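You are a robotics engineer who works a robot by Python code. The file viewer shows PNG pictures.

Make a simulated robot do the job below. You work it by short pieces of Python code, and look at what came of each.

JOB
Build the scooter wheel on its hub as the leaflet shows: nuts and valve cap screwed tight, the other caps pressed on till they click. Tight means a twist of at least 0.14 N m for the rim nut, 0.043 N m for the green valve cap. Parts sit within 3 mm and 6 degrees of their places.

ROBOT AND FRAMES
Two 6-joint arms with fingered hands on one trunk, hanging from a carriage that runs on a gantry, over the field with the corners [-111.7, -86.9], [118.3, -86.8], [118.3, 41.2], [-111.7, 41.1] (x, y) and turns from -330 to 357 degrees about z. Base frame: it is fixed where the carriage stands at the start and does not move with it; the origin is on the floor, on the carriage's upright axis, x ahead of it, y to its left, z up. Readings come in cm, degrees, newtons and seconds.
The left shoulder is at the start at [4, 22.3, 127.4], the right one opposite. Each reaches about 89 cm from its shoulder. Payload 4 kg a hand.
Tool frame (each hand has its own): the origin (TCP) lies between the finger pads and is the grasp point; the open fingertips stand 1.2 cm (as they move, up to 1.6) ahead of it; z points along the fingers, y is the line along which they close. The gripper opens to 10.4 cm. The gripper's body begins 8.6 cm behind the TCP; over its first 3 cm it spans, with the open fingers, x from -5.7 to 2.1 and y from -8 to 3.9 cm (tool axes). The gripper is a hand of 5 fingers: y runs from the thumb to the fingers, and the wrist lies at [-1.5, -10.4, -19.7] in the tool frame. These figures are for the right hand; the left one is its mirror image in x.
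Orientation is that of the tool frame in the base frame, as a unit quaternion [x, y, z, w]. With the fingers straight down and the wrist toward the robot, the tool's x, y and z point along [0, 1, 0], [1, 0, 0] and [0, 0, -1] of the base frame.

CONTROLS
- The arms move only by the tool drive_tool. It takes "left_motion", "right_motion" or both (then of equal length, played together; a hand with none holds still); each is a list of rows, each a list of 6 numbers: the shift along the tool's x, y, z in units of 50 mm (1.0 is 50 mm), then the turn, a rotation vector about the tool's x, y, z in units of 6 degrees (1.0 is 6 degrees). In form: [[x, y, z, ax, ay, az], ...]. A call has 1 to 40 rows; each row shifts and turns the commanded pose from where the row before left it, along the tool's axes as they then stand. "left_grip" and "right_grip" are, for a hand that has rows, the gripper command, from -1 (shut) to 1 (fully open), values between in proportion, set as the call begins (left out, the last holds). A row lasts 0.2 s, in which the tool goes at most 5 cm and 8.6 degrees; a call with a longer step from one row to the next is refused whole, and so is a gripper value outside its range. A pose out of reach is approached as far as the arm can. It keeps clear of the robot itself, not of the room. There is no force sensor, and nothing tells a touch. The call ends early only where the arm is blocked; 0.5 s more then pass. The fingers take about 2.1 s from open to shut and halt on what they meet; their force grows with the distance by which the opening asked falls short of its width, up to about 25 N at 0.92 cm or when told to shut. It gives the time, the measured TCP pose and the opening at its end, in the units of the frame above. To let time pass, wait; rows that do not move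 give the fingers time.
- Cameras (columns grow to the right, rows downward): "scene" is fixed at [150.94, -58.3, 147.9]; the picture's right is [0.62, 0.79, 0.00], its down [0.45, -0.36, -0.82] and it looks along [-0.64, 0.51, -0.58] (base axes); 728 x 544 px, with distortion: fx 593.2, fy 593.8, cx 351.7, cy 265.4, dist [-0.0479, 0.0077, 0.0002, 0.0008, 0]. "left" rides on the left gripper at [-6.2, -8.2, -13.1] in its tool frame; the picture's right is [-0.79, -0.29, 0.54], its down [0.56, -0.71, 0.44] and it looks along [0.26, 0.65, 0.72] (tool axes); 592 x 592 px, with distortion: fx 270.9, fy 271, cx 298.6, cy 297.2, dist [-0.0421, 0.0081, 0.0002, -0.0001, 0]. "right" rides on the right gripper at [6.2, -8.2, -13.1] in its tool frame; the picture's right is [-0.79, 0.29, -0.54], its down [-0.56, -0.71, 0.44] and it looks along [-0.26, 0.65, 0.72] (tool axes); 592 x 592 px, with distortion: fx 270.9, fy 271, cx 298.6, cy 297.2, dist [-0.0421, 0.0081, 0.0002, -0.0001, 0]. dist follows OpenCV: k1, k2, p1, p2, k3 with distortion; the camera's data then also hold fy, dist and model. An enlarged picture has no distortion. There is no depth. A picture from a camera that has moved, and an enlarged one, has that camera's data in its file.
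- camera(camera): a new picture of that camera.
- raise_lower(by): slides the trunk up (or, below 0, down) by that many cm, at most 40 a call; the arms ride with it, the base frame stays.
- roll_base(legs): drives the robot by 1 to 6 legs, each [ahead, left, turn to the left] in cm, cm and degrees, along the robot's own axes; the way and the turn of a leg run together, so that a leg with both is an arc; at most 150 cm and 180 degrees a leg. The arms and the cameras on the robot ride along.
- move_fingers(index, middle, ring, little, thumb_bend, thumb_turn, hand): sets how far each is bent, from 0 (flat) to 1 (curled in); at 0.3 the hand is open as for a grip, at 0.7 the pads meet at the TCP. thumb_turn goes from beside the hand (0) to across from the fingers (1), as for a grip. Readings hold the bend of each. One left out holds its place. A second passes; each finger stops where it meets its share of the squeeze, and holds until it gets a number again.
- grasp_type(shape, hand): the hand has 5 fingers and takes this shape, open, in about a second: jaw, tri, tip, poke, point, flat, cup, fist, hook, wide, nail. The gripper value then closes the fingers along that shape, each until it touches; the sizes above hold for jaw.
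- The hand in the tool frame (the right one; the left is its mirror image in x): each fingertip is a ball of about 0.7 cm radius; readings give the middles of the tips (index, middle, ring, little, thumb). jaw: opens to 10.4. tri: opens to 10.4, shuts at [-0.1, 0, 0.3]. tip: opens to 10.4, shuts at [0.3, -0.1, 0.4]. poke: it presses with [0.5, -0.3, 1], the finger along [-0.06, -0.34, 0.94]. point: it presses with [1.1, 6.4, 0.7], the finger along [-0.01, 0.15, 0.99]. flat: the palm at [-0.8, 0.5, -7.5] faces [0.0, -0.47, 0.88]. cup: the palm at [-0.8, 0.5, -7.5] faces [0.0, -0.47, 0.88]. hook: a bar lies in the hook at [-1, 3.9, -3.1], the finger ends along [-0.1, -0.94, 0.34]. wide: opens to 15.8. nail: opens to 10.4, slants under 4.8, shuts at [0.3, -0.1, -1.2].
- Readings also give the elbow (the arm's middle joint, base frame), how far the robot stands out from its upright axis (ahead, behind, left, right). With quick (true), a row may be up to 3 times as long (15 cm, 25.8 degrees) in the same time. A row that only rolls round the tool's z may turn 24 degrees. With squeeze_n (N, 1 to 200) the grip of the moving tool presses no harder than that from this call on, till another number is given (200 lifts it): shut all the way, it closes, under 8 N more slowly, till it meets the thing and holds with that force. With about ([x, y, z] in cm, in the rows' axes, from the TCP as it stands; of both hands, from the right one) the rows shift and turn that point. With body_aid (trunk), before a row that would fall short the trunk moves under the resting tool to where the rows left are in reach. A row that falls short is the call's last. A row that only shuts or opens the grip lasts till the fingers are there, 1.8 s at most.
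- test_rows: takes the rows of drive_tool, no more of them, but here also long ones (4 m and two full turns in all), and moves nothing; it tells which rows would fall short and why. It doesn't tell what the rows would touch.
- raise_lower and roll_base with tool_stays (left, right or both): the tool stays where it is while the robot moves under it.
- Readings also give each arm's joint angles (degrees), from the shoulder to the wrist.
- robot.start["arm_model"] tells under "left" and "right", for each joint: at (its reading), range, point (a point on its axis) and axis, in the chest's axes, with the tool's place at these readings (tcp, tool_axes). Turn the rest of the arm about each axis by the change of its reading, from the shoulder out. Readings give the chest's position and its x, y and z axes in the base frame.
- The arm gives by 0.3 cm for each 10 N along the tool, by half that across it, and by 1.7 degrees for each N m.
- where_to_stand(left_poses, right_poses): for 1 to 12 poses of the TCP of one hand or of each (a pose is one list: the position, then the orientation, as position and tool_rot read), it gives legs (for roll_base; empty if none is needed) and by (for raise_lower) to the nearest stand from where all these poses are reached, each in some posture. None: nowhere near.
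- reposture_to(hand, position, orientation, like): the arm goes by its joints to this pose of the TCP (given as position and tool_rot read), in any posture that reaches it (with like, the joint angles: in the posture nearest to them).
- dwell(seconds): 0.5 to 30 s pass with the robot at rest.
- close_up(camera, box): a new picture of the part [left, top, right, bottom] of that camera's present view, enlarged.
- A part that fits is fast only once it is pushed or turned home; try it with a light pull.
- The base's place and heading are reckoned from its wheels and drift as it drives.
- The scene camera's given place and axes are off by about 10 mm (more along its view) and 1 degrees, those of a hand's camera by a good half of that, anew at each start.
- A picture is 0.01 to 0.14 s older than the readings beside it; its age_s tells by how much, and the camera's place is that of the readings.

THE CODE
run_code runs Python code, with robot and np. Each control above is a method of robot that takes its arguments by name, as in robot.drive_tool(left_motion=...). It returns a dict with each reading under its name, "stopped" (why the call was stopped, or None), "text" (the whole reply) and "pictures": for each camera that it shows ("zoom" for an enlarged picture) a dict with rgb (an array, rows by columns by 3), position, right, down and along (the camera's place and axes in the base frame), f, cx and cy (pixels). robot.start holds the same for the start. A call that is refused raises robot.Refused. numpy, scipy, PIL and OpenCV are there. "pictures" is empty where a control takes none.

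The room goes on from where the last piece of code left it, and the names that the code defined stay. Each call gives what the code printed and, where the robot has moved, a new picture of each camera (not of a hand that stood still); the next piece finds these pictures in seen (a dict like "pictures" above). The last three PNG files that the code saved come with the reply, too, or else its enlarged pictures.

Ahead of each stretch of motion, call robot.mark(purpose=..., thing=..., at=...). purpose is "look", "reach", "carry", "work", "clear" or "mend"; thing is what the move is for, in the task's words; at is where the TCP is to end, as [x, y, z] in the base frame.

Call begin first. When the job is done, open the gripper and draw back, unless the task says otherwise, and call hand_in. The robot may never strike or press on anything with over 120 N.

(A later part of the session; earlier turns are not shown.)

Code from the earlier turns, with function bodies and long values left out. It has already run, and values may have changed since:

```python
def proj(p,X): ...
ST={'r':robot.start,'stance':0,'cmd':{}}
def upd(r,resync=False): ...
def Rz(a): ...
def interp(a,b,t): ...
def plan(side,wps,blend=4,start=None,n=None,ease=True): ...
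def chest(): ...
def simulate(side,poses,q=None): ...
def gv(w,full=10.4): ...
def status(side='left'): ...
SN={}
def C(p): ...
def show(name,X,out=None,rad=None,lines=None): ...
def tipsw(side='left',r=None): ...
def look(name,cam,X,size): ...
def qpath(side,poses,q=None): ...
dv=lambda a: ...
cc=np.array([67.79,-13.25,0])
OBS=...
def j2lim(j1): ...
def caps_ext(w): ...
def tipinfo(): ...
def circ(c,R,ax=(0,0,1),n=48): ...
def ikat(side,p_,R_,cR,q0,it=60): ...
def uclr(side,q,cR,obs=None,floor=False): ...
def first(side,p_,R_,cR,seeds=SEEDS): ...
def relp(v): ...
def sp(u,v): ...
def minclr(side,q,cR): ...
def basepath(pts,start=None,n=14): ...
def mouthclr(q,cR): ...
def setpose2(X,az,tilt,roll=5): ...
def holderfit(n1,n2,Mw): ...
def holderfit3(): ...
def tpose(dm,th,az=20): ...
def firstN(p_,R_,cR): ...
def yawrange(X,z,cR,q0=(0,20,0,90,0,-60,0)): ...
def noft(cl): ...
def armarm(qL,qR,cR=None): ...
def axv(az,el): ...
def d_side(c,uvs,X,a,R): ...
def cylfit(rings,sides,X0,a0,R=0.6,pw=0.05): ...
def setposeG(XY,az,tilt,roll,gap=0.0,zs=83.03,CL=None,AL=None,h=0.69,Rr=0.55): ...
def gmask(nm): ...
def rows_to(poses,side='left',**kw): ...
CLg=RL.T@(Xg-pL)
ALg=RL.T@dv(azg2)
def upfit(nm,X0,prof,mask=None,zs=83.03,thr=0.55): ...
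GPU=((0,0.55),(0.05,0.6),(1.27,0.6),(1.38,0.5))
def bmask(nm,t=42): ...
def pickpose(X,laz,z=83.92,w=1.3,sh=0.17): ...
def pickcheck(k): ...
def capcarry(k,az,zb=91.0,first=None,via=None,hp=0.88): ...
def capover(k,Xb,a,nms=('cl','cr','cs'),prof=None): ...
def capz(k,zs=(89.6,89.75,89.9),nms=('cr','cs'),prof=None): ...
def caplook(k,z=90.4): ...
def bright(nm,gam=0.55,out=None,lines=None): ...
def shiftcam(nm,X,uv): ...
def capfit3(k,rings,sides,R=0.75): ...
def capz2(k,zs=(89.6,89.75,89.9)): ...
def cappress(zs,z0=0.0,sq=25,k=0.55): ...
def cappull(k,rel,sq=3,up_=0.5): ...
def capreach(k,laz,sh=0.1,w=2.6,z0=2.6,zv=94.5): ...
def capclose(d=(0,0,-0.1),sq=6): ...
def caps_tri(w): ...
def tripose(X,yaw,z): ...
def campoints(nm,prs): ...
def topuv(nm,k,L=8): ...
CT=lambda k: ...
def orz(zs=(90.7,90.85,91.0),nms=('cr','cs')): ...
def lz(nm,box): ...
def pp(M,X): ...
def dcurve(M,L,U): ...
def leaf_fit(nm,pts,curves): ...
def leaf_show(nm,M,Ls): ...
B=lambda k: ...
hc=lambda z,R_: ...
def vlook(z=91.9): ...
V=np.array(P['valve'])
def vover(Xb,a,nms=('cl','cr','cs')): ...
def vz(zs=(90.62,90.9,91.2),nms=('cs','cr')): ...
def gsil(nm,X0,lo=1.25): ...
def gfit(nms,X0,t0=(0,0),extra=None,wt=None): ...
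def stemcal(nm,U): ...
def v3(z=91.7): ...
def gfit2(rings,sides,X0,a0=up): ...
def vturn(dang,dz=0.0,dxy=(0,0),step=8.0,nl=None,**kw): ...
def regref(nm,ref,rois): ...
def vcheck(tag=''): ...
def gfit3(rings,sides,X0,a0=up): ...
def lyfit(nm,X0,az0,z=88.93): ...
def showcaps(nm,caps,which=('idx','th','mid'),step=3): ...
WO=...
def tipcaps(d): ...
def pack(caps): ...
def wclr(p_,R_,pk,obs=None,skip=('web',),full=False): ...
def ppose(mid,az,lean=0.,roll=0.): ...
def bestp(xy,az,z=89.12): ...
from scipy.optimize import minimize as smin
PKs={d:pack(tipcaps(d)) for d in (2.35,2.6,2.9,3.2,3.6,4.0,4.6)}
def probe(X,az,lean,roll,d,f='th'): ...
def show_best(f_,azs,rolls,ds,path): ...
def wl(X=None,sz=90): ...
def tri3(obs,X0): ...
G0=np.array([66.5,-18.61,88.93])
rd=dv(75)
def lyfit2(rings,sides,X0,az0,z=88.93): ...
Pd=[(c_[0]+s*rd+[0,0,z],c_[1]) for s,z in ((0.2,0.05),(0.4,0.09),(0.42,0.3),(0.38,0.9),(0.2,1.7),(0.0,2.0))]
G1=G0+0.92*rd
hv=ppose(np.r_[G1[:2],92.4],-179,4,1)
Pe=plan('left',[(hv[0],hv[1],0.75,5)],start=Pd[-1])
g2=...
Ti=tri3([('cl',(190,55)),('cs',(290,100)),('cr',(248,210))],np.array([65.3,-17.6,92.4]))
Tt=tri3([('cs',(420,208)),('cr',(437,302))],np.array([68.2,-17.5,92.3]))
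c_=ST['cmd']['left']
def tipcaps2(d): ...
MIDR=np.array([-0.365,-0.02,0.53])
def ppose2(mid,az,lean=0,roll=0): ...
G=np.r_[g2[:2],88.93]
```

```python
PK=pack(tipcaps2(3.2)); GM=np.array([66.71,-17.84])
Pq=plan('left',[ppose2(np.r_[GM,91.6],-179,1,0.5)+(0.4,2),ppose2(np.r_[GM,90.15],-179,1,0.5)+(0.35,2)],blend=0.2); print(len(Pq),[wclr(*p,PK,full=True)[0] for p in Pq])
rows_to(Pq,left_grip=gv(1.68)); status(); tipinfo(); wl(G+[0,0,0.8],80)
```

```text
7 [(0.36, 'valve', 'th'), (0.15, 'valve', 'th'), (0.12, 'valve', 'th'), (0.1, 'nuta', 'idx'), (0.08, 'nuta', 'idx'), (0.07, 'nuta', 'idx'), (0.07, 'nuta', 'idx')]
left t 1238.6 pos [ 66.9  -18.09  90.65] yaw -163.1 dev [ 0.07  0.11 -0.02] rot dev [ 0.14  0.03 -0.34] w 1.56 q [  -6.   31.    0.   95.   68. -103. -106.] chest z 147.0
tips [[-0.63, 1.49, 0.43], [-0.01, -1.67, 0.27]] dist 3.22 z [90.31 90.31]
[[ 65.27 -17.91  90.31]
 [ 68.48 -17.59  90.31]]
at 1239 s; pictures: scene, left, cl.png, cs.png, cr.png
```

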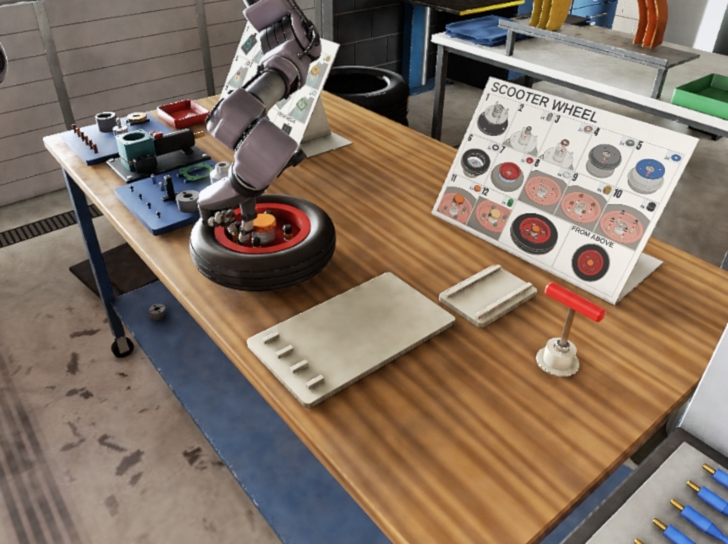

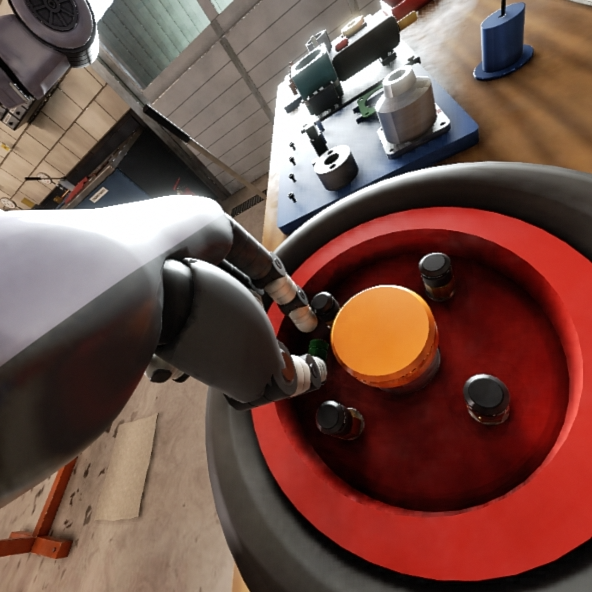

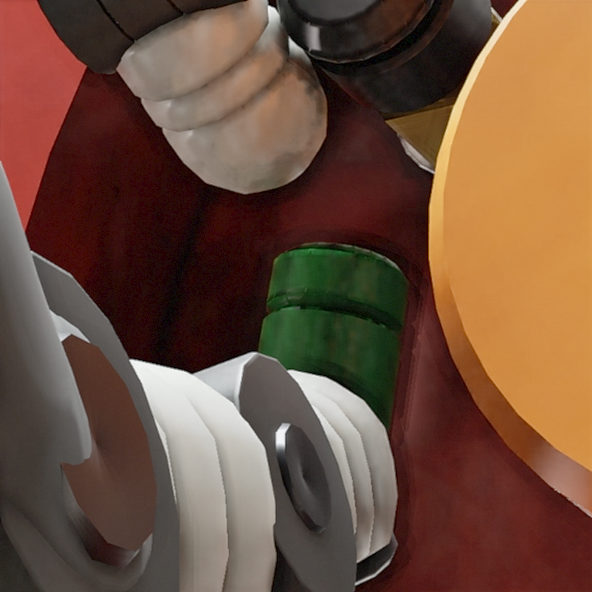

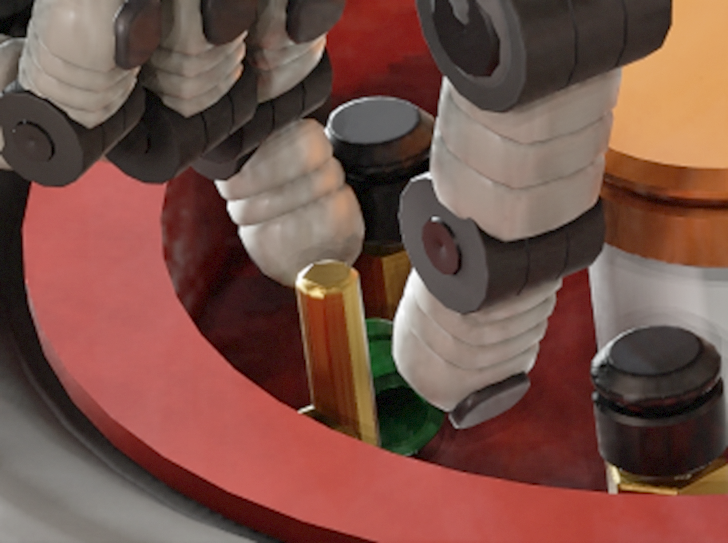

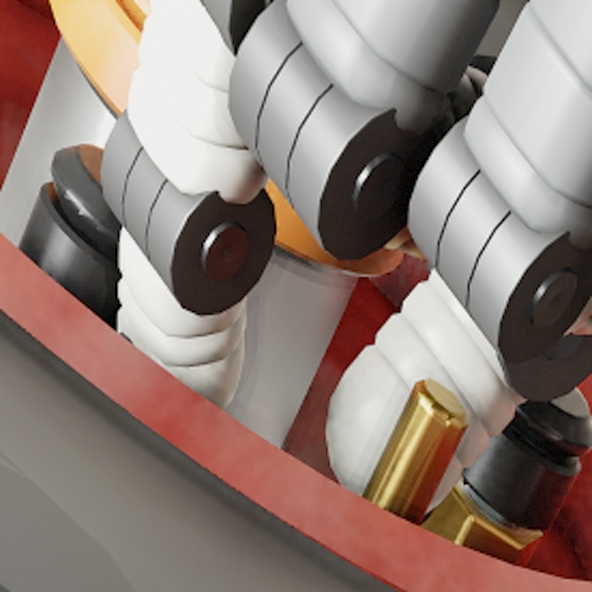

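```python
campoints('cs',[(V,(328,273)),(CT('stud_d'),(657,350))]); campoints('cr',[(V,(441,402))])
c=C(SN['cl']); ax_=dv(g2[2]); print(proj(c,G+0.69*ax_),proj(c,G+0.19*ax_))
Ti=tri3([('cs',(304,228)),('cr',(178,368))],np.array([65.2,-17.9,90.1])); Tt=tri3([('cs',(458,352)),('cr',(395,440))],np.array([68.3,-17.7,90.1]))
print('mid',((Ti+Tt)/2).round(2),'dist',np.linalg.norm(Ti-Tt).round(2))
for nm in ('cl','cs','cr'): show(nm,[Ti,Tt],rad=0.72,out=nm+'o',lines=[circ(G+(h-0.69)*ax_,R_,ax_) for h,R_ in GPU[1:]])
```

```text
cs shift [0.7 0.6] [[-1.3, 0.5], [1.3, -0.5]]
cr shift [14.8 18.5] [[-0.0, 0.0]]
[[353.07 259.36]] [[344.19 314.1 ]]
[ 65.12 -17.92  90.3 ] [-1.7  6.6  0.  -5.1]
[ 68.44 -17.67  90.32] [ 2.1 -7.6  0.   6.4]
mid [ 66.78 -17.79  90.31] dist 3.33
at 1239 s; pictures: clo.png, cso.png, cro.png
```

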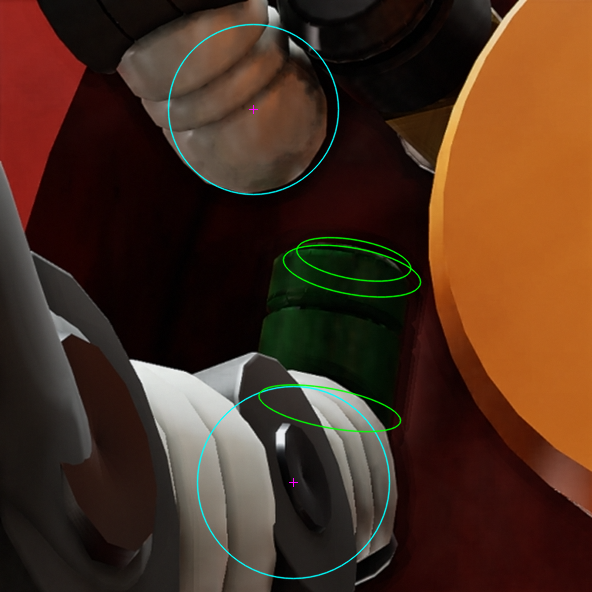

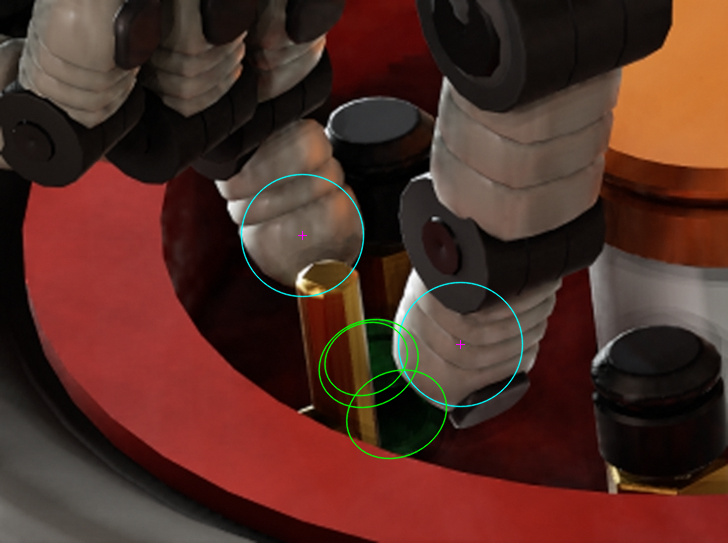

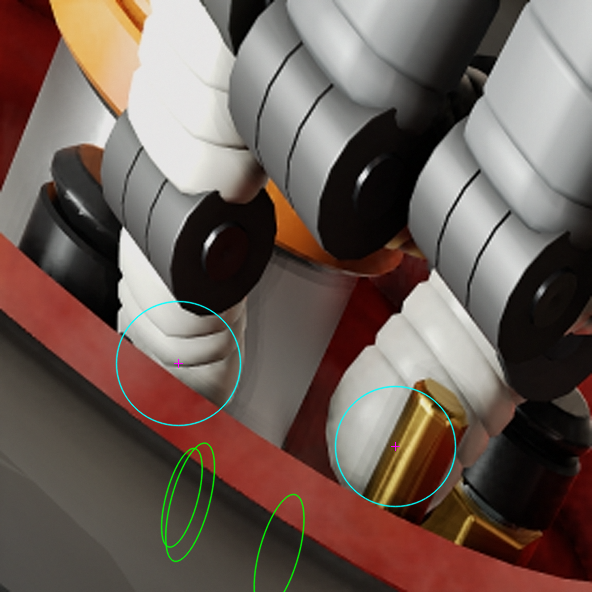

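```python
c_=ST['cmd']['left']; M0=c_[0]+c_[1]@MIDR
def about_mid(d,dy=0,base=None):
    b=base or c_; R_=Rz(dy)@b[1]; return b[0]+b[1]@MIDR+np.array(d)-R_@MIDR,R_
Pq=[about_mid([-0.05*t,-0.05*t,-1.0*t],-2*t) for t in (0.2,0.45,0.7,0.9,1.0)]; print([wclr(*p,PK,full=True)[0] for p in Pq])
rows_to(Pq); status(); tipinfo(); wl(G+[0,0,0.3],80)
```

```text
[(0.06, 'nuta', 'idx'), (0.04, 'valveh', 'th'), (0.01, 'valveh', 'th'), (-0.01, 'valveh', 'th'), (-0.02, 'valveh', 'th')]
left t 1239.9 pos [ 67.01 -18.26  89.64] yaw -164.9 dev [ 0.25 -0.   -0.03] rot dev [ 0.17  0.14 -0.13] w 1.56 q [  -4.   29.    0.   92.   65. -104. -110.] chest z 147.01
tips [[-0.63, 1.49, 0.43], [-0.01, -1.67, 0.27]] dist 3.22 z [89.3  89.29]
[[ 65.39 -18.03  89.3 ]
 [ 68.6  -17.81  89.29]]
at 1240 s; pictures: scene, left, cl.png, cs.png, cr.png
```

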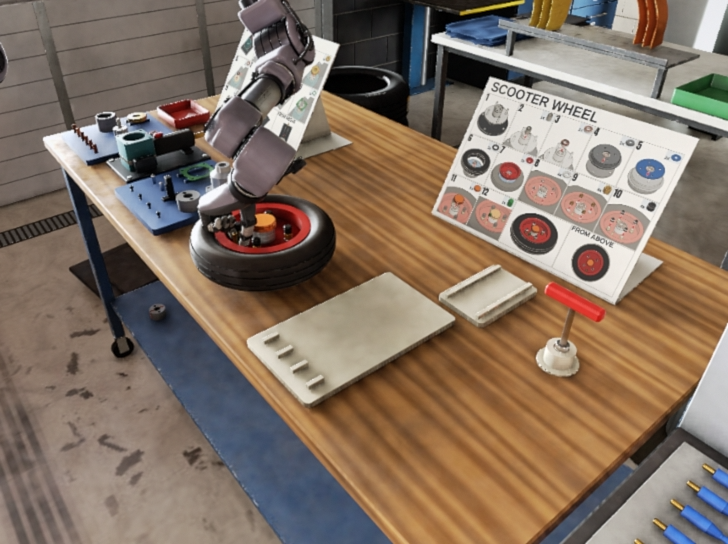

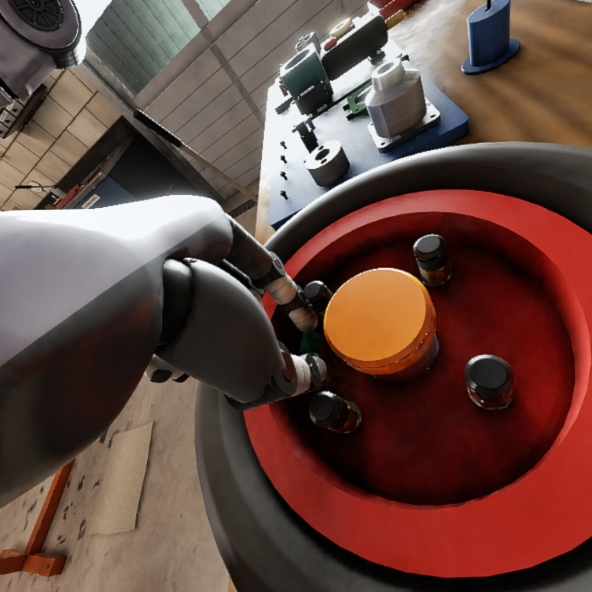

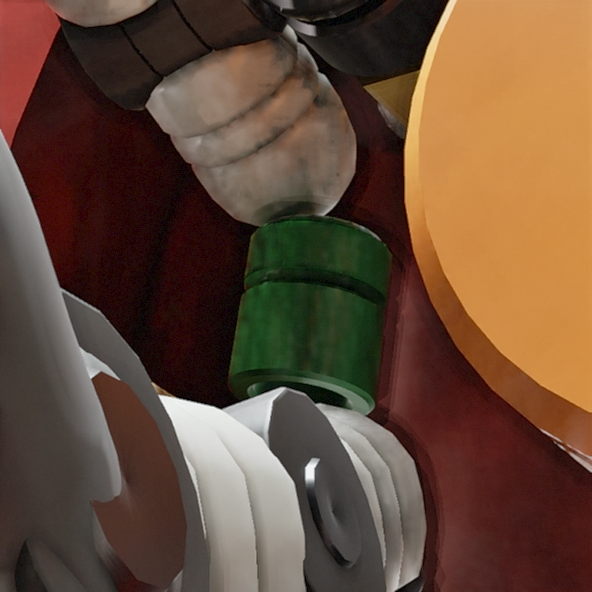

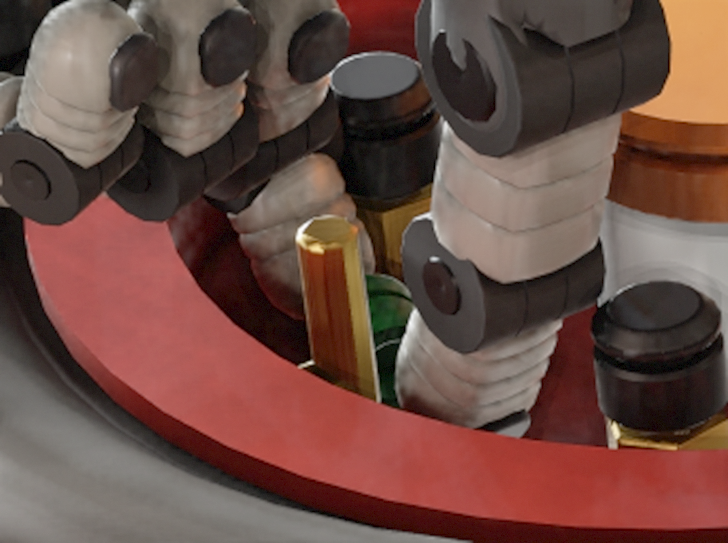

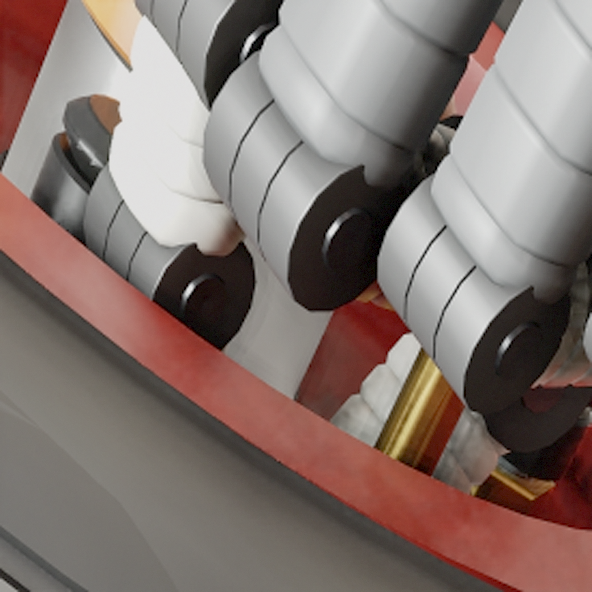

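```python
print(capclose(d=(-0.05,0,-0.03),sq=5)); wl(G+[0,0,0.3],80)
```

```text
left t 1241.4 pos [ 66.53 -18.13  89.6 ] yaw -164.9 dev [-0.18  0.13 -0.04] rot dev [ 0.35  0.57 -0.13] w 0.6 q [  -5.   29.    0.   92.   65. -104. -109.] chest z 147.0
tips [[-0.58, 0.98, 0.41], [0.06, -0.87, 0.22]] dist 1.97 z [89.27 89.33]
1.9667740083700516
[[ 65.41 -17.82  89.27]
 [ 67.37 -17.96  89.33]]
at 1245 s; pictures: scene, left, cl.png, cs.png, cr.png
```

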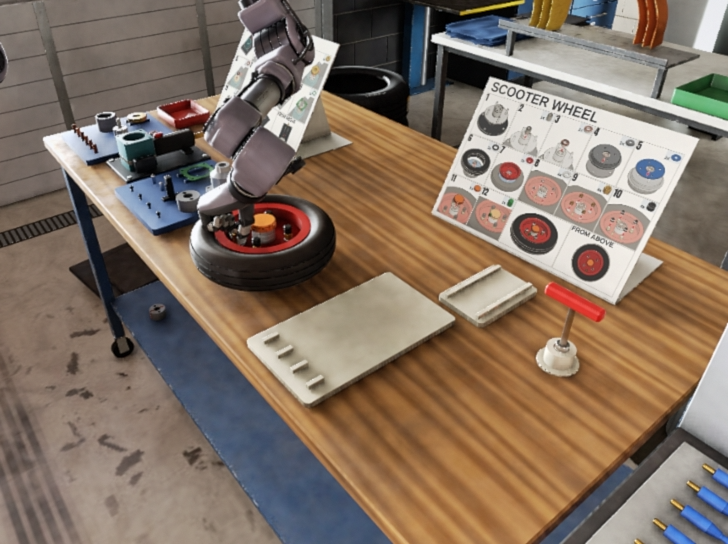

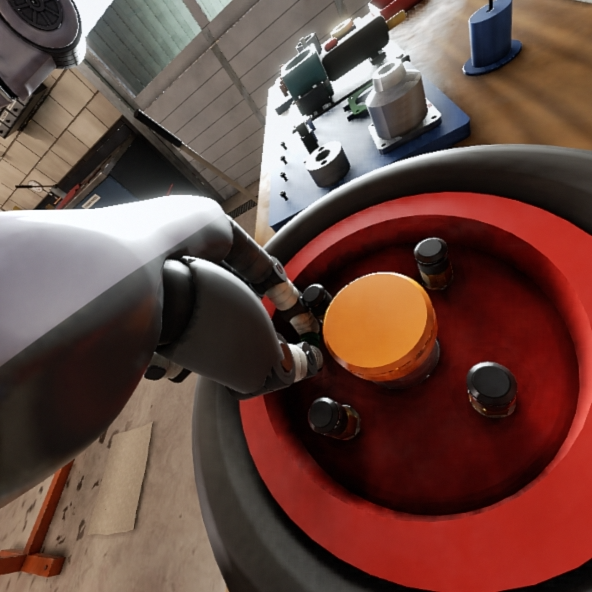

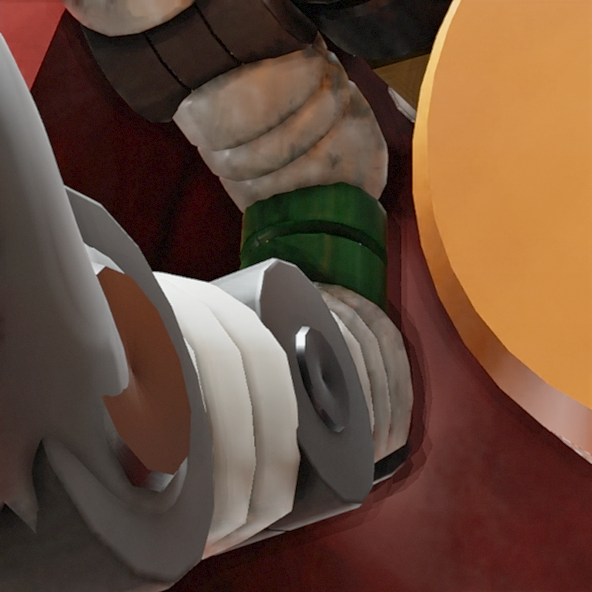

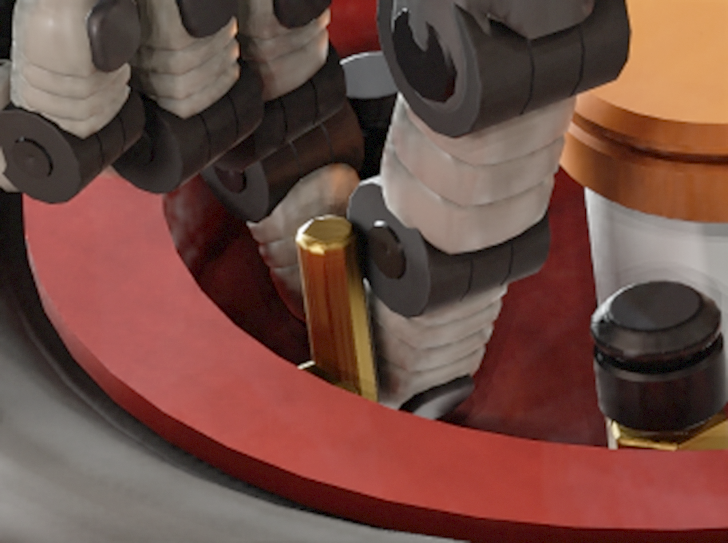

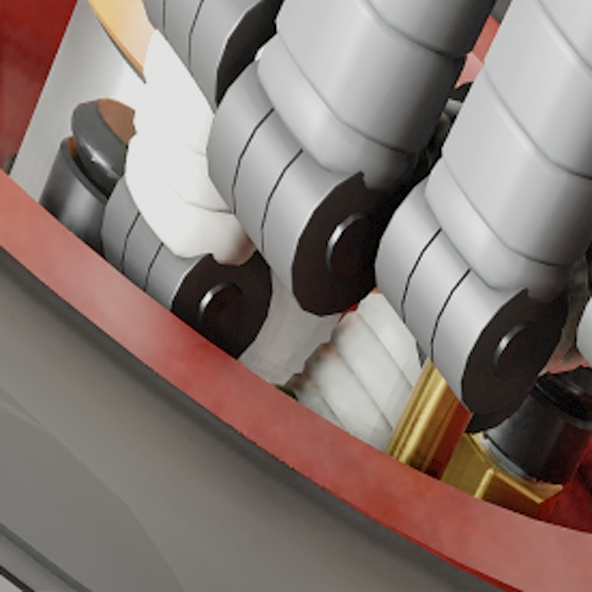

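```python
c_=ST['cmd']['left']; PK2=pack(tipcaps2(2.1))
Pq=[about_mid([0.03*min(z,1),0.12*min(z/0.6,1),z]) for z in (0.15,0.4,0.8,1.3)]; print([wclr(*p,PK2,full=True)[0] for p in Pq])
rows_to(Pq); status(); tipinfo(); wl(G+[0,0,1.5],80)
```

```text
[(-0.21, 'valve', 'th'), (-0.16, 'valve', 'th'), (-0.13, 'nuta', 'idx'), (-0.12, 'valve', 'th')]
left t 1250.3 pos [ 66.83 -18.21  91.05] yaw -164.8 dev [ 0.09 -0.07  0.11] rot dev [ 0.24  0.22 -0.06] w 0.43 q [  -6.   30.    0.   95.   67. -105. -107.] chest z 147.0
tips [[-0.6, 0.91, 0.5], [-0.08, -1.14, 0.35]] dist 2.12 z [90.62 90.65]
[[ 65.77 -17.86  90.62]
 [ 67.89 -17.83  90.65]]
at 1251 s; pictures: scene, left, cl.png, cs.png, cr.png
```

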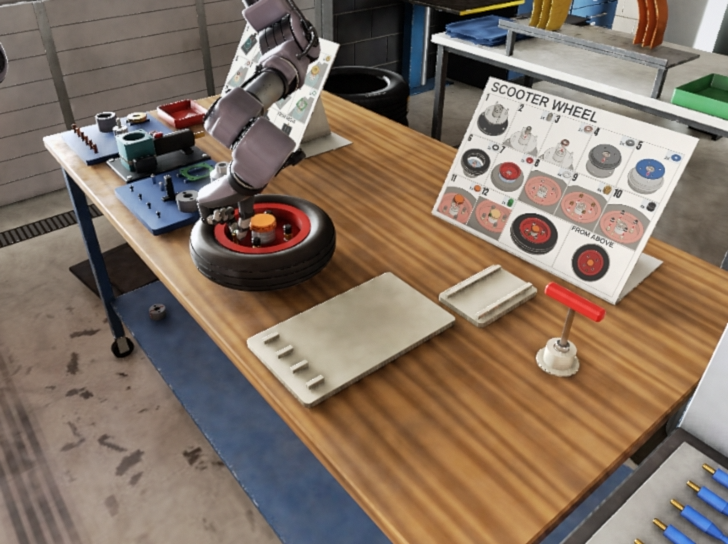

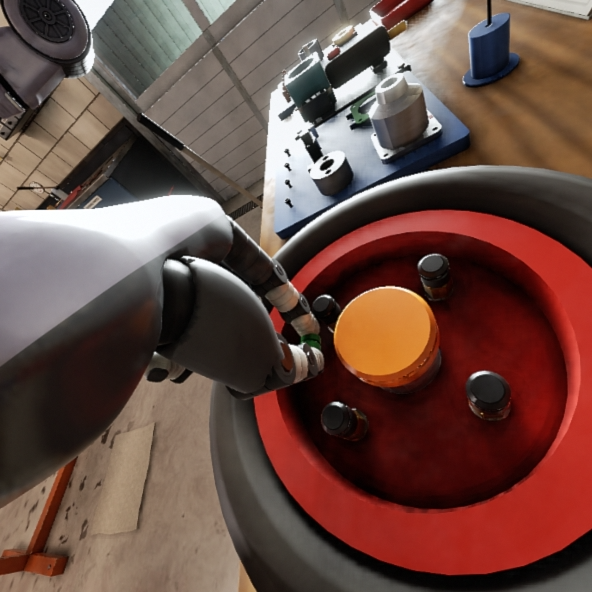

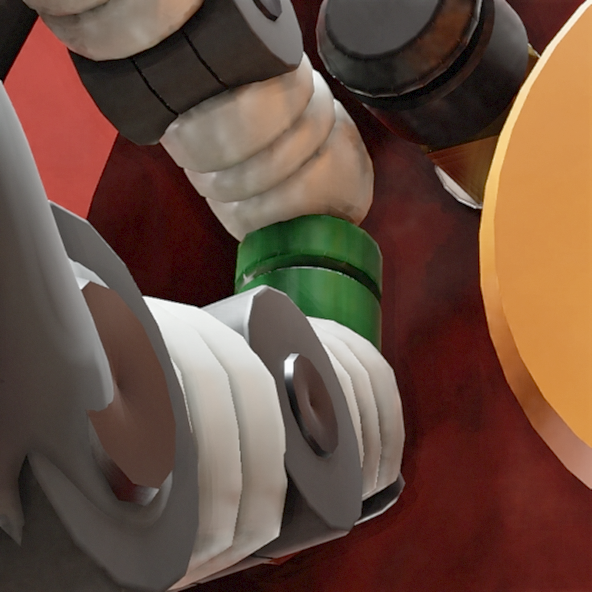

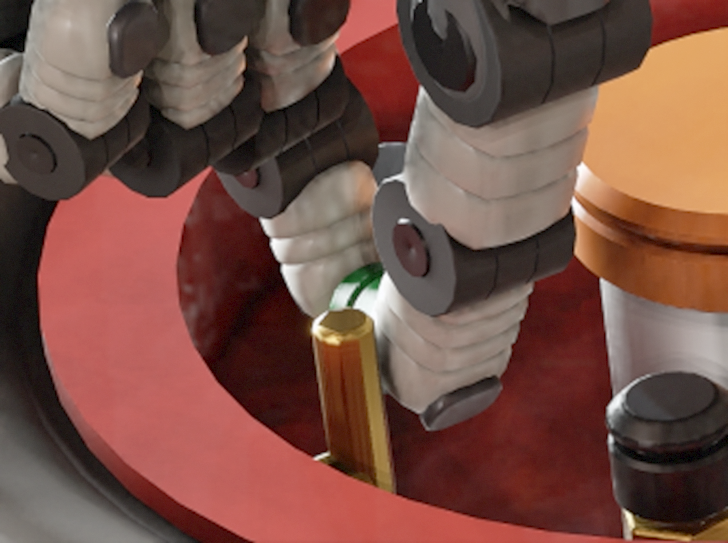

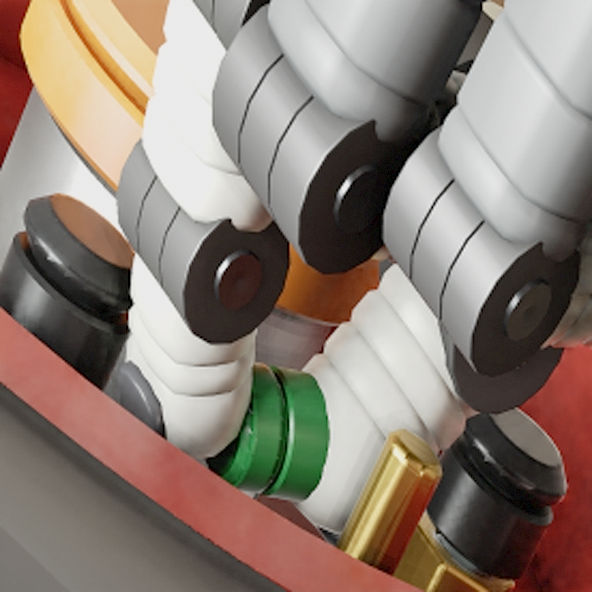

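```python
print(CLg.round(2),ALg.round(2))
cR=chest(); OT={k:OBS[k] for k in ('tyre','tray','table','rib87','rib91','rib95','tray2','leaf1','T')}
def okpose(po,q0=None):
    for q in ([q0] if q0 is not None else [])+[np.array(s_,float) for s_ in ((-20,20,0,90,-10,-55,60),(-30,40,0,100,50,-45,-40),(-10,0,0,80,-40,-90,100))]:
        q2,ok,m=ikat('left',*po,cR,q,25)
        if ok and m>8 and q2[1]>j2lim(max(q2[0],0))+3 and q2[5]<-18 and q2[3]>22: return q2
PKa=pack(tipcaps2(3.4)); out=[]
import time; t0=time.time()
for XY in ((87.5,-16),(88,-9),(89,-3)):
    for A in range(-180,90,30):
        qa=okpose(ppose2(np.r_[XY,83.9],A))
        if qa is None: continue
        for sg in (1,-1):
            B=A+90*sg   # the head lies to the right (sg=1) or left (sg=-1) of the new pinch line
            for l1 in ((-45,-55) if sg==1 else (30,38)):
                p1=ppose2(np.r_[XY,83.85],B,l1); q1=okpose(p1)
                if q1 is None: continue
                c1=wclr(*p1,PKa,OT,skip=('tray',))
                for dB in (0,-30,30,-60,60):
                    l2=l1+85*sg; p2=ppose2(np.r_[XY,83.9],B+dB,l2); q2=okpose(p2,q1)
                    if q2 is None: continue
                    c2=wclr(*p2,PKa,OT,skip=('tray',))
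                    if min(c1,c2)>0.6: out.append((round(np.abs(q1-qa).max()+np.abs(q2-q1).max()+np.abs(qa-ST['r']['left_joint angles']).max()),XY,A,B,l1,dB,l2,q1.round().astype(int).tolist(),q2.round().astype(int).tolist()))
out.sort(); [print(o) for o in out[:25]]; print(time.time()-t0)
```

```text
[-0.36 -0.38  0.79] [ 0.87  0.32 -0.38]
1.9702649116516113
at 1251 s; pictures: none, as the robot has not moved
```

```python
for XY in ((87.5,-16),(88,-6),(80,-2)):
    print(XY)
    for l in (-55,-40,-20,0,20,35):
        print('%4d'%l,' '.join(('%4d'%A if okpose(ppose2(np.r_[XY,83.9],A,l)) is not None else '   .') for A in range(-180,181,20)))
```

```text
(87.5, -16)
 -55    .    .    .    .    .  -80  -60  -40  -20    .    .    .    .    .    .    .    .    .    .
 -40    .    .    . -120    .    .  -60  -40  -20    0    .    .    .    .    .    .    .    .    .
 -20    .    .    . -120 -100  -80  -60  -40  -20    0   20    .    .    .    .    .    .    .    .
   0    .    .    .    . -100  -80  -60  -40  -20    0   20   40   60    .    .    .    .    .    .
  20    .    .    .    .    .    .  -60  -40  -20    0   20   40   60   80    .    .    .    .    .
  35    .    .    .    .    .    .    .  -40  -20    .   20   40   60    .    .    .    .    .    .
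(88, -6)
 -55    .    .    .    .    .  -80  -60  -40  -20    .    .    .    .    .    .    .    .    .    .
 -40    .    .    .    .    .    .    .  -40  -20    0    .    .    .    .    .    .    .    .    .
 -20    .    .    . -120 -100    .    .  -40  -20    0   20   40    .    .    .    .    .    .    .
   0    .    .    .    . -100  -80  -60  -40  -20    0   20   40   60   80    .    .    .    .    .
  20    .    .    .    .    .    .  -60  -40    .    0   20   40   60   80    .    .    .    .    .
  35    .    .    .    .    .    .    .    .  -20    .   20   40   60    .    .    .    .    .    .
(80, -2)
 -55    .    .    .    .    .  -80  -60  -40  -20    0   20    .    .    .    .    .    .    .    .
 -40    .    .    .    .    .  -80  -60  -40  -20    0   20   40    .    .    .    .    .    .    .
 -20    .    . -140 -120 -100    .    .  -40  -20    0   20   40   60   80    .    .    .    .    .
   0    . -160 -140 -120 -100  -80    .    .  -20    0   20   40   60   80  100    .    .    .    .
  20    .    .    .    . -100  -80  -60    .    .    0   20   40   60   80    .    .  140  160    .
  35    .    .    .    .    .    .  -60  -40    .    .    .   40    .    .    .    .  140  160    .
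at 1251 s; pictures: none, as the robot has not moved
```

```python
OT2={k:OBS[k] for k in ('tyre','table','tray2','leaf1','T','rib87','rib91','rib95','rib99')}; OT2['hubtop']=('c',cc[:2].copy(),8,85,92.1)
def evalp(XY,az,l,z=83.88):
    po=ppose2(np.r_[XY,z],az,l); q=okpose(po)
    if q is None: return None
    c1=wclr(*po,PKa,OT2,skip=(),full=True)[0]; u=min(uclr('left',q,cR,OT2).values())
    return c1,u,q.round().astype(int).tolist()
for l in (-55,-48,36):
    print('lean',l)
    for XY in ((87,-1),(92,-1),(97,-1),(87,-9),(92,-9),(97,-9),(88,-18),(93,-18),(98,-18)):
        o=[]
        for az in range(-90,61,10):
            e=evalp(XY,az,l)
            if e and e[0][0]>0.8 and e[1][0]>0.5: o.append(az)
        print(XY,o)
```

```text
lean -55
(87, -1) []
(92, -1) []
(97, -1) []
(87, -9) []
(92, -9) []
(97, -9) []
(88, -18) []
(93, -18) []
(98, -18) []
lean -48
(87, -1) [-80]
(92, -1) []
(97, -1) []
(87, -9) []
(92, -9) []
(97, -9) []
(88, -18) []
(93, -18) []
(98, -18) []
lean 36
(87, -1) [-30, -20, 30, 40]
(92, -1) [30, 40, 50, 60]
(97, -1) [50, 60]
(87, -9) [-40, -30, -20]
(92, -9) [-20, 20]
(97, -9) [30, 40, 50, 60]
(88, -18) [-40, -30, -20]
(93, -18) [-30, -20, -10, 10]
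(98, -18) [-10, 20, 30, 40, 50, 60]
at 1251 s; pictures: none, as the robot has not moved
```

```python
for XY in ((92,-9),(97,-9),(98,-18),(93,-18)):
    for az in (-60,-40,-20,0):
        for l in (-50,-40): print(XY,az,l,evalp(XY,az,l))
print('on the tyre side table / other places')
for XY,z in (((86,4),82.9),((84,8),82.9),((80,6),82.9),((75,6),82.9),((88,8),82.9)):
    for l in (-52,-42):
        o=[]
        for az in range(-180,181,10):
            po=ppose2(np.r_[XY,z],az,l); q=okpose(po)
            if q is None: continue
            c1=wclr(*po,PKa,OT2,skip=('table',)); u=min(v[0] for k,v in uclr('left',q,cR,OT2).items())
            if c1>0.8 and u>0: o.append(az)
        print(XY,l,o)
```

```text
(92, -9) -60 -50 ((-3.73, 'hubtop', 'cam'), (-4.7, 'cam'), [-9, 30, 0, 47, -113, -24, 111])
(92, -9) -60 -40 None
(92, -9) -40 -50 ((-2.62, 'tyre', 'cam'), (-3.6, 'wrist'), [-2, 22, 0, 44, -83, -38, 83])
(92, -9) -40 -40 ((-2.96, 'tyre', 'cam'), (-3.2, 'cam'), [-5, 24, 0, 51, -67, -31, 76])
(92, -9) -20 -50 ((-1.25, 'tyre', 'cam'), (-3.0, 'wrist'), [11, 17, 0, 31, -73, -53, 79])
(92, -9) -20 -40 ((-1.47, 'tyre', 'cam'), (-2.5, 'cam'), [5, 19, 0, 44, -59, -48, 73])
(92, -9) 0 -50 None
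(92, -9) 0 -40 ((1.0, 'table', 'th'), (0.8, 'wrist'), [21, 16, 0, 23, -56, -60, 82])
(97, -9) -60 -50 ((-4.13, 'tyre', 'cam'), (-5.1, 'cam'), [1, 33, 0, 35, -130, -21, 127])
(97, -9) -60 -40 None
(97, -9) -40 -50 ((-3.0, 'tyre', 'cam'), (-4.0, 'cam'), [8, 24, 0, 28, -93, -33, 94])
(97, -9) -40 -40 ((-2.59, 'tyre', 'cam'), (-3.6, 'cam'), [5, 26, 0, 36, -76, -25, 84])
(97, -9) -20 -50 None
(97, -9) -20 -40 ((1.0, 'table', 'th'), (1.1, 'th'), [17, 21, 0, 24, -66, -41, 81])
(97, -9) 0 -50 None
(97, -9) 0 -40 None
(98, -18) -60 -50 ((-2.6, 'tyre', 'cam'), (-3.6, 'cam'), [12, 26, 0, 27, -129, -22, 117])
(98, -18) -60 -40 None
(98, -18) -40 -50 None
(98, -18) -40 -40 ((1.0, 'table', 'th'), (1.1, 'th'), [18, 20, 0, 24, -84, -28, 85])
(98, -18) -20 -50 None
(98, -18) -20 -40 None
(98, -18) 0 -50 None
(98, -18) 0 -40 None
(93, -18) -60 -50 ((-2.92, 'tyre', 'cam'), (-3.9, 'cam'), [1, 23, 0, 42, -111, -24, 99])
(93, -18) -60 -40 None
(93, -18) -40 -50 ((-0.73, 'tyre', 'body'), (-2.5, 'wrist'), [11, 15, 0, 33, -89, -40, 82])
(93, -18) -40 -40 ((-0.55, 'tyre', 'cam'), (-1.6, 'cam'), [7, 17, 0, 43, -72, -34, 72])
(93, -18) -20 -50 None
(93, -18) -20 -40 ((1.0, 'table', 'th'), (1.1, 'th'), [19, 13, 0, 27, -68, -49, 78])
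(93, -18) 0 -50 None
(93, -18) 0 -40 None
on the tyre side table / other places
(86, 4) -52 [-70]
(86, 4) -42 [-70]
(84, 8) -52 [-70, -60, -50]
(84, 8) -42 [-70, -60, -50]
(80, 6) -52 [-80, -70, -60]
(80, 6) -42 [-80, -70, -60]
(75, 6) -52 [-80]
(75, 6) -42 [-80]
(88, 8) -52 [-70, -60, -50]
(88, 8) -42 [-60, -50]
at 1251 s; pictures: none, as the robot has not moved
```

```python
for XY in ((92,-17),(93,-17.5),(92,-18.5),(94,-16)):
    print(XY,[(az,l) for az in (-115,-110,-105,-100) for l in (-25,-15,-8) if evalp(XY,az,l) and evalp(XY,az,l)[0][0]>0.8],[(az,l,evalp(XY,az,l)[1][0],evalp(XY,az,l)[2][3]) for az in (-20,-15,-10) for l in (-42,) if evalp(XY,az,l)])
```

```text
(92, -17) [(-115, -25), (-110, -25), (-110, -15), (-105, -25), (-105, -15), (-105, -8), (-100, -25), (-100, -15), (-100, -8)] [(-20, -42, 0.4, 30), (-15, -42, 1.1, 24)]
(93, -17.5) [(-115, -25), (-110, -25), (-105, -25), (-105, -15), (-100, -25), (-100, -15), (-100, -8)] [(-20, -42, 1.1, 25)]
(92, -18.5) [(-115, -25), (-110, -25), (-110, -15), (-105, -25), (-105, -15), (-105, -8), (-100, -25), (-100, -15), (-100, -8)] [(-20, -42, 1.1, 27)]
(94, -16) [(-110, -25), (-105, -25), (-100, -25), (-100, -15)] [(-20, -42, 1.1, 24)]
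at 1251 s; pictures: none, as the robot has not moved
```

```python
LXY=np.array([92.3,-18.0]); c_=ST['cmd']['left']; tg=ppose2(np.r_[LXY,84.15],-108,-15)
W_=[(c_[0]+[0,0.1,1.6],c_[1],0.8),(c_[0]+[1.5,0.2,4.2],interp(c_,tg,0.05)[1],1.5,8.0),(np.r_[tg[0][:2]-[4,0],94.5],interp(c_,tg,0.9)[1],2.4,8.0),(tg[0]+[0,0,4],tg[1],2.2,8),(tg[0]+[0,0,1.2],tg[1],1.3),(tg[0],tg[1],0.5)]
Pq=plan('left',W_,blend=2.5); print(len(Pq),simulate('left',Pq)); qs=qpath('left',Pq); print([q.round().astype(int).tolist() for q,_ in qs][::3])
ALLO=dict(WO); ALLO.update(OT2)
ALLO.pop('hubtop'); print([wclr(*p,PK2,ALLO,full=True)[0] for p in Pq]); print(min(min(uclr('left',q,cR,OT2).values()) for q,_ in qs[5:]))
```

```text
21 {'ok': True, 'margin': np.float64(10.5), 'jump': np.float64(7.5), 'elbow_z': 117, 'q': array([  16.,   38.,    0.,   41.,   91.,  -51., -105.])}
[[-6, 31, 0, 96, 68, -104, -107], [-8, 37, 0, 101, 75, -101, -101], [-9, 47, 0, 95, 85, -82, -94], [-9, 51, 0, 88, 91, -64, -88], [-6, 50, 0, 80, 90, -50, -81], [6, 42, 0, 61, 89, -50, -90], [14, 39, 0, 45, 90, -51, -102]]
[(-0.09, 'valve', 'th'), (-0.03, 'valve', 'th'), (0.76, 'valve', 'th'), (2.1, 'valve', 'th'), (2.55, 'orange', 'idx'), (2.75, 'nutd', 'idx'), (2.58, 'tyre', 'th'), (2.4, 'tyre', 'idx'), (2.3, 'tyre', 'idx'), (2.83, 'tyre', 'idx'), (4.16, 'tyre', 'idx'), (5.95, 'tyre', 'idx'), (7.59, 'tyre', 'idx'), (8.25, 'rib91', 'idx'), (6.58, 'rib91', 'idx'), (5.14, 'rib91', 'idx'), (4.1, 'rib91', 'idx'), (2.87, 'table', 'th'), (2.1, 'table', 'th'), (1.61, 'table', 'th'), (1.37, 'table', 'th')]
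(1.5, 'th')
at 1251 s; pictures: none, as the robot has not moved
```

```python
robot.mark(purpose='mend',thing='green valve cap',at=[float(v) for v in tg[0].round(1)])
rows_to(Pq); status(); tipinfo()
def tl(X,sl=70,ss=24): look('cl','left',X,sl); look('cs','scene',X,ss); look('cr','right',X,24); print(np.array(tipsw('left'))[[0,4]].round(2))
tl(np.r_[LXY,83.9])
```

```text
left t 1255.2 pos [ 92.51 -18.11  84.63] yaw -93.0 dev [-0.02 -0.15 -0.12] rot dev [ 0.21 -0.19  0.02] w 0.37 q [  16.   38.    0.   42.   90.  -51. -105.] chest z 147.0
tips [[-0.61, 0.83, 0.38], [-0.03, -1.13, 0.31]] dist 2.05 z [84.21 84.2 ]
[[ 91.96 -18.96  84.21]
 [ 92.61 -17.02  84.2 ]]
at 1255 s; pictures: scene, left, cl.png, cs.png, cr.png
```

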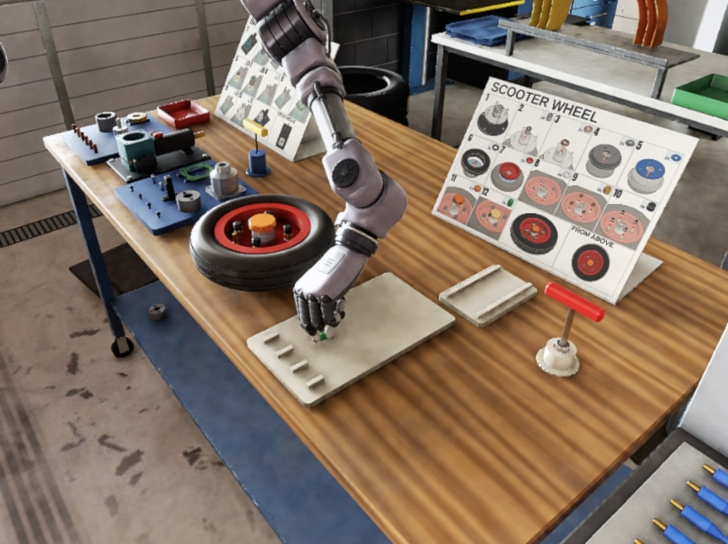

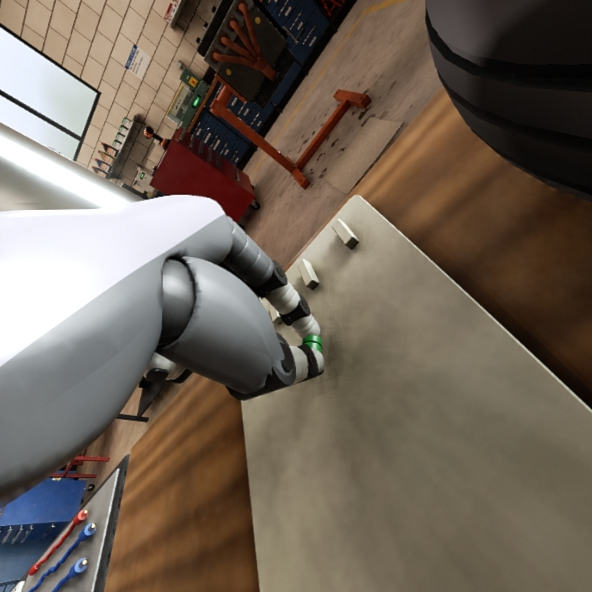

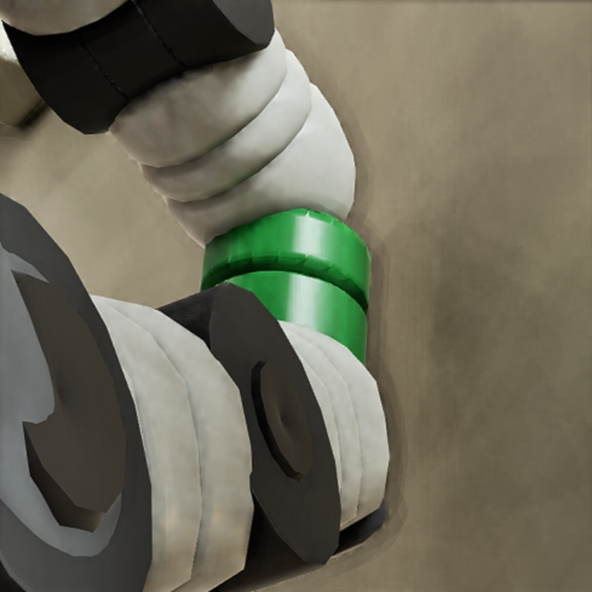

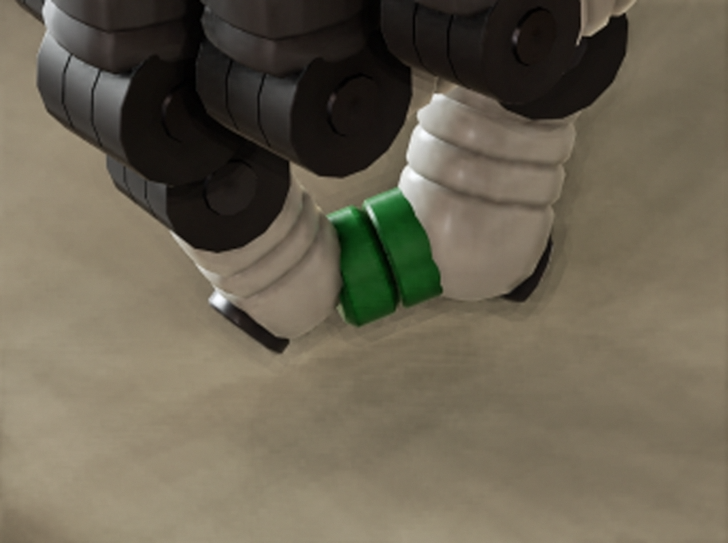

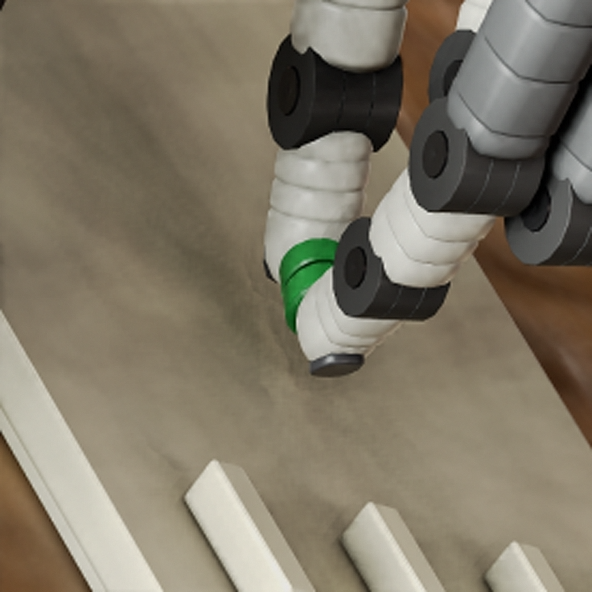

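```python
c_=ST['cmd']['left']; rows_to([(c_[0]+[0,0,-0.1],c_[1]),(c_[0]+[0,0,-0.2],c_[1])]); status(); tipinfo()
r=robot.drive_tool(left_motion=[[0]*6],left_grip=gv(2.4),squeeze_n=5); upd(r); status(); tipinfo(); tl(np.r_[LXY,83.8],80,28)
```

```text
left t 1255.9 pos [ 92.43 -18.09  84.45] yaw -93.0 dev [-0.1  -0.13 -0.1 ] rot dev [ 0.21 -0.19  0.02] w 0.37 q [  17.   38.    0.   40.   90.  -51. -106.] chest z 147.0
tips [[-0.61, 0.83, 0.38], [-0.03, -1.13, 0.31]] dist 2.05 z [84.03 84.02]
left t 1257.3 pos [ 92.45 -18.07  84.47] yaw -93.0 dev [-0.08 -0.11 -0.08] rot dev [ 0.21 -0.19  0.02] w 2.21 q [  16.   38.    0.   40.   90.  -51. -106.] chest z 147.0
tips [[-0.67, 1.78, 0.37], [-0.01, -1.97, 0.28]] dist 3.81 z [84.15 83.98]
[[ 91.8  -19.86  84.15]
 [ 92.61 -16.15  83.98]]
at 1257 s; pictures: scene, left, cl.png, cs.png, cr.png
```

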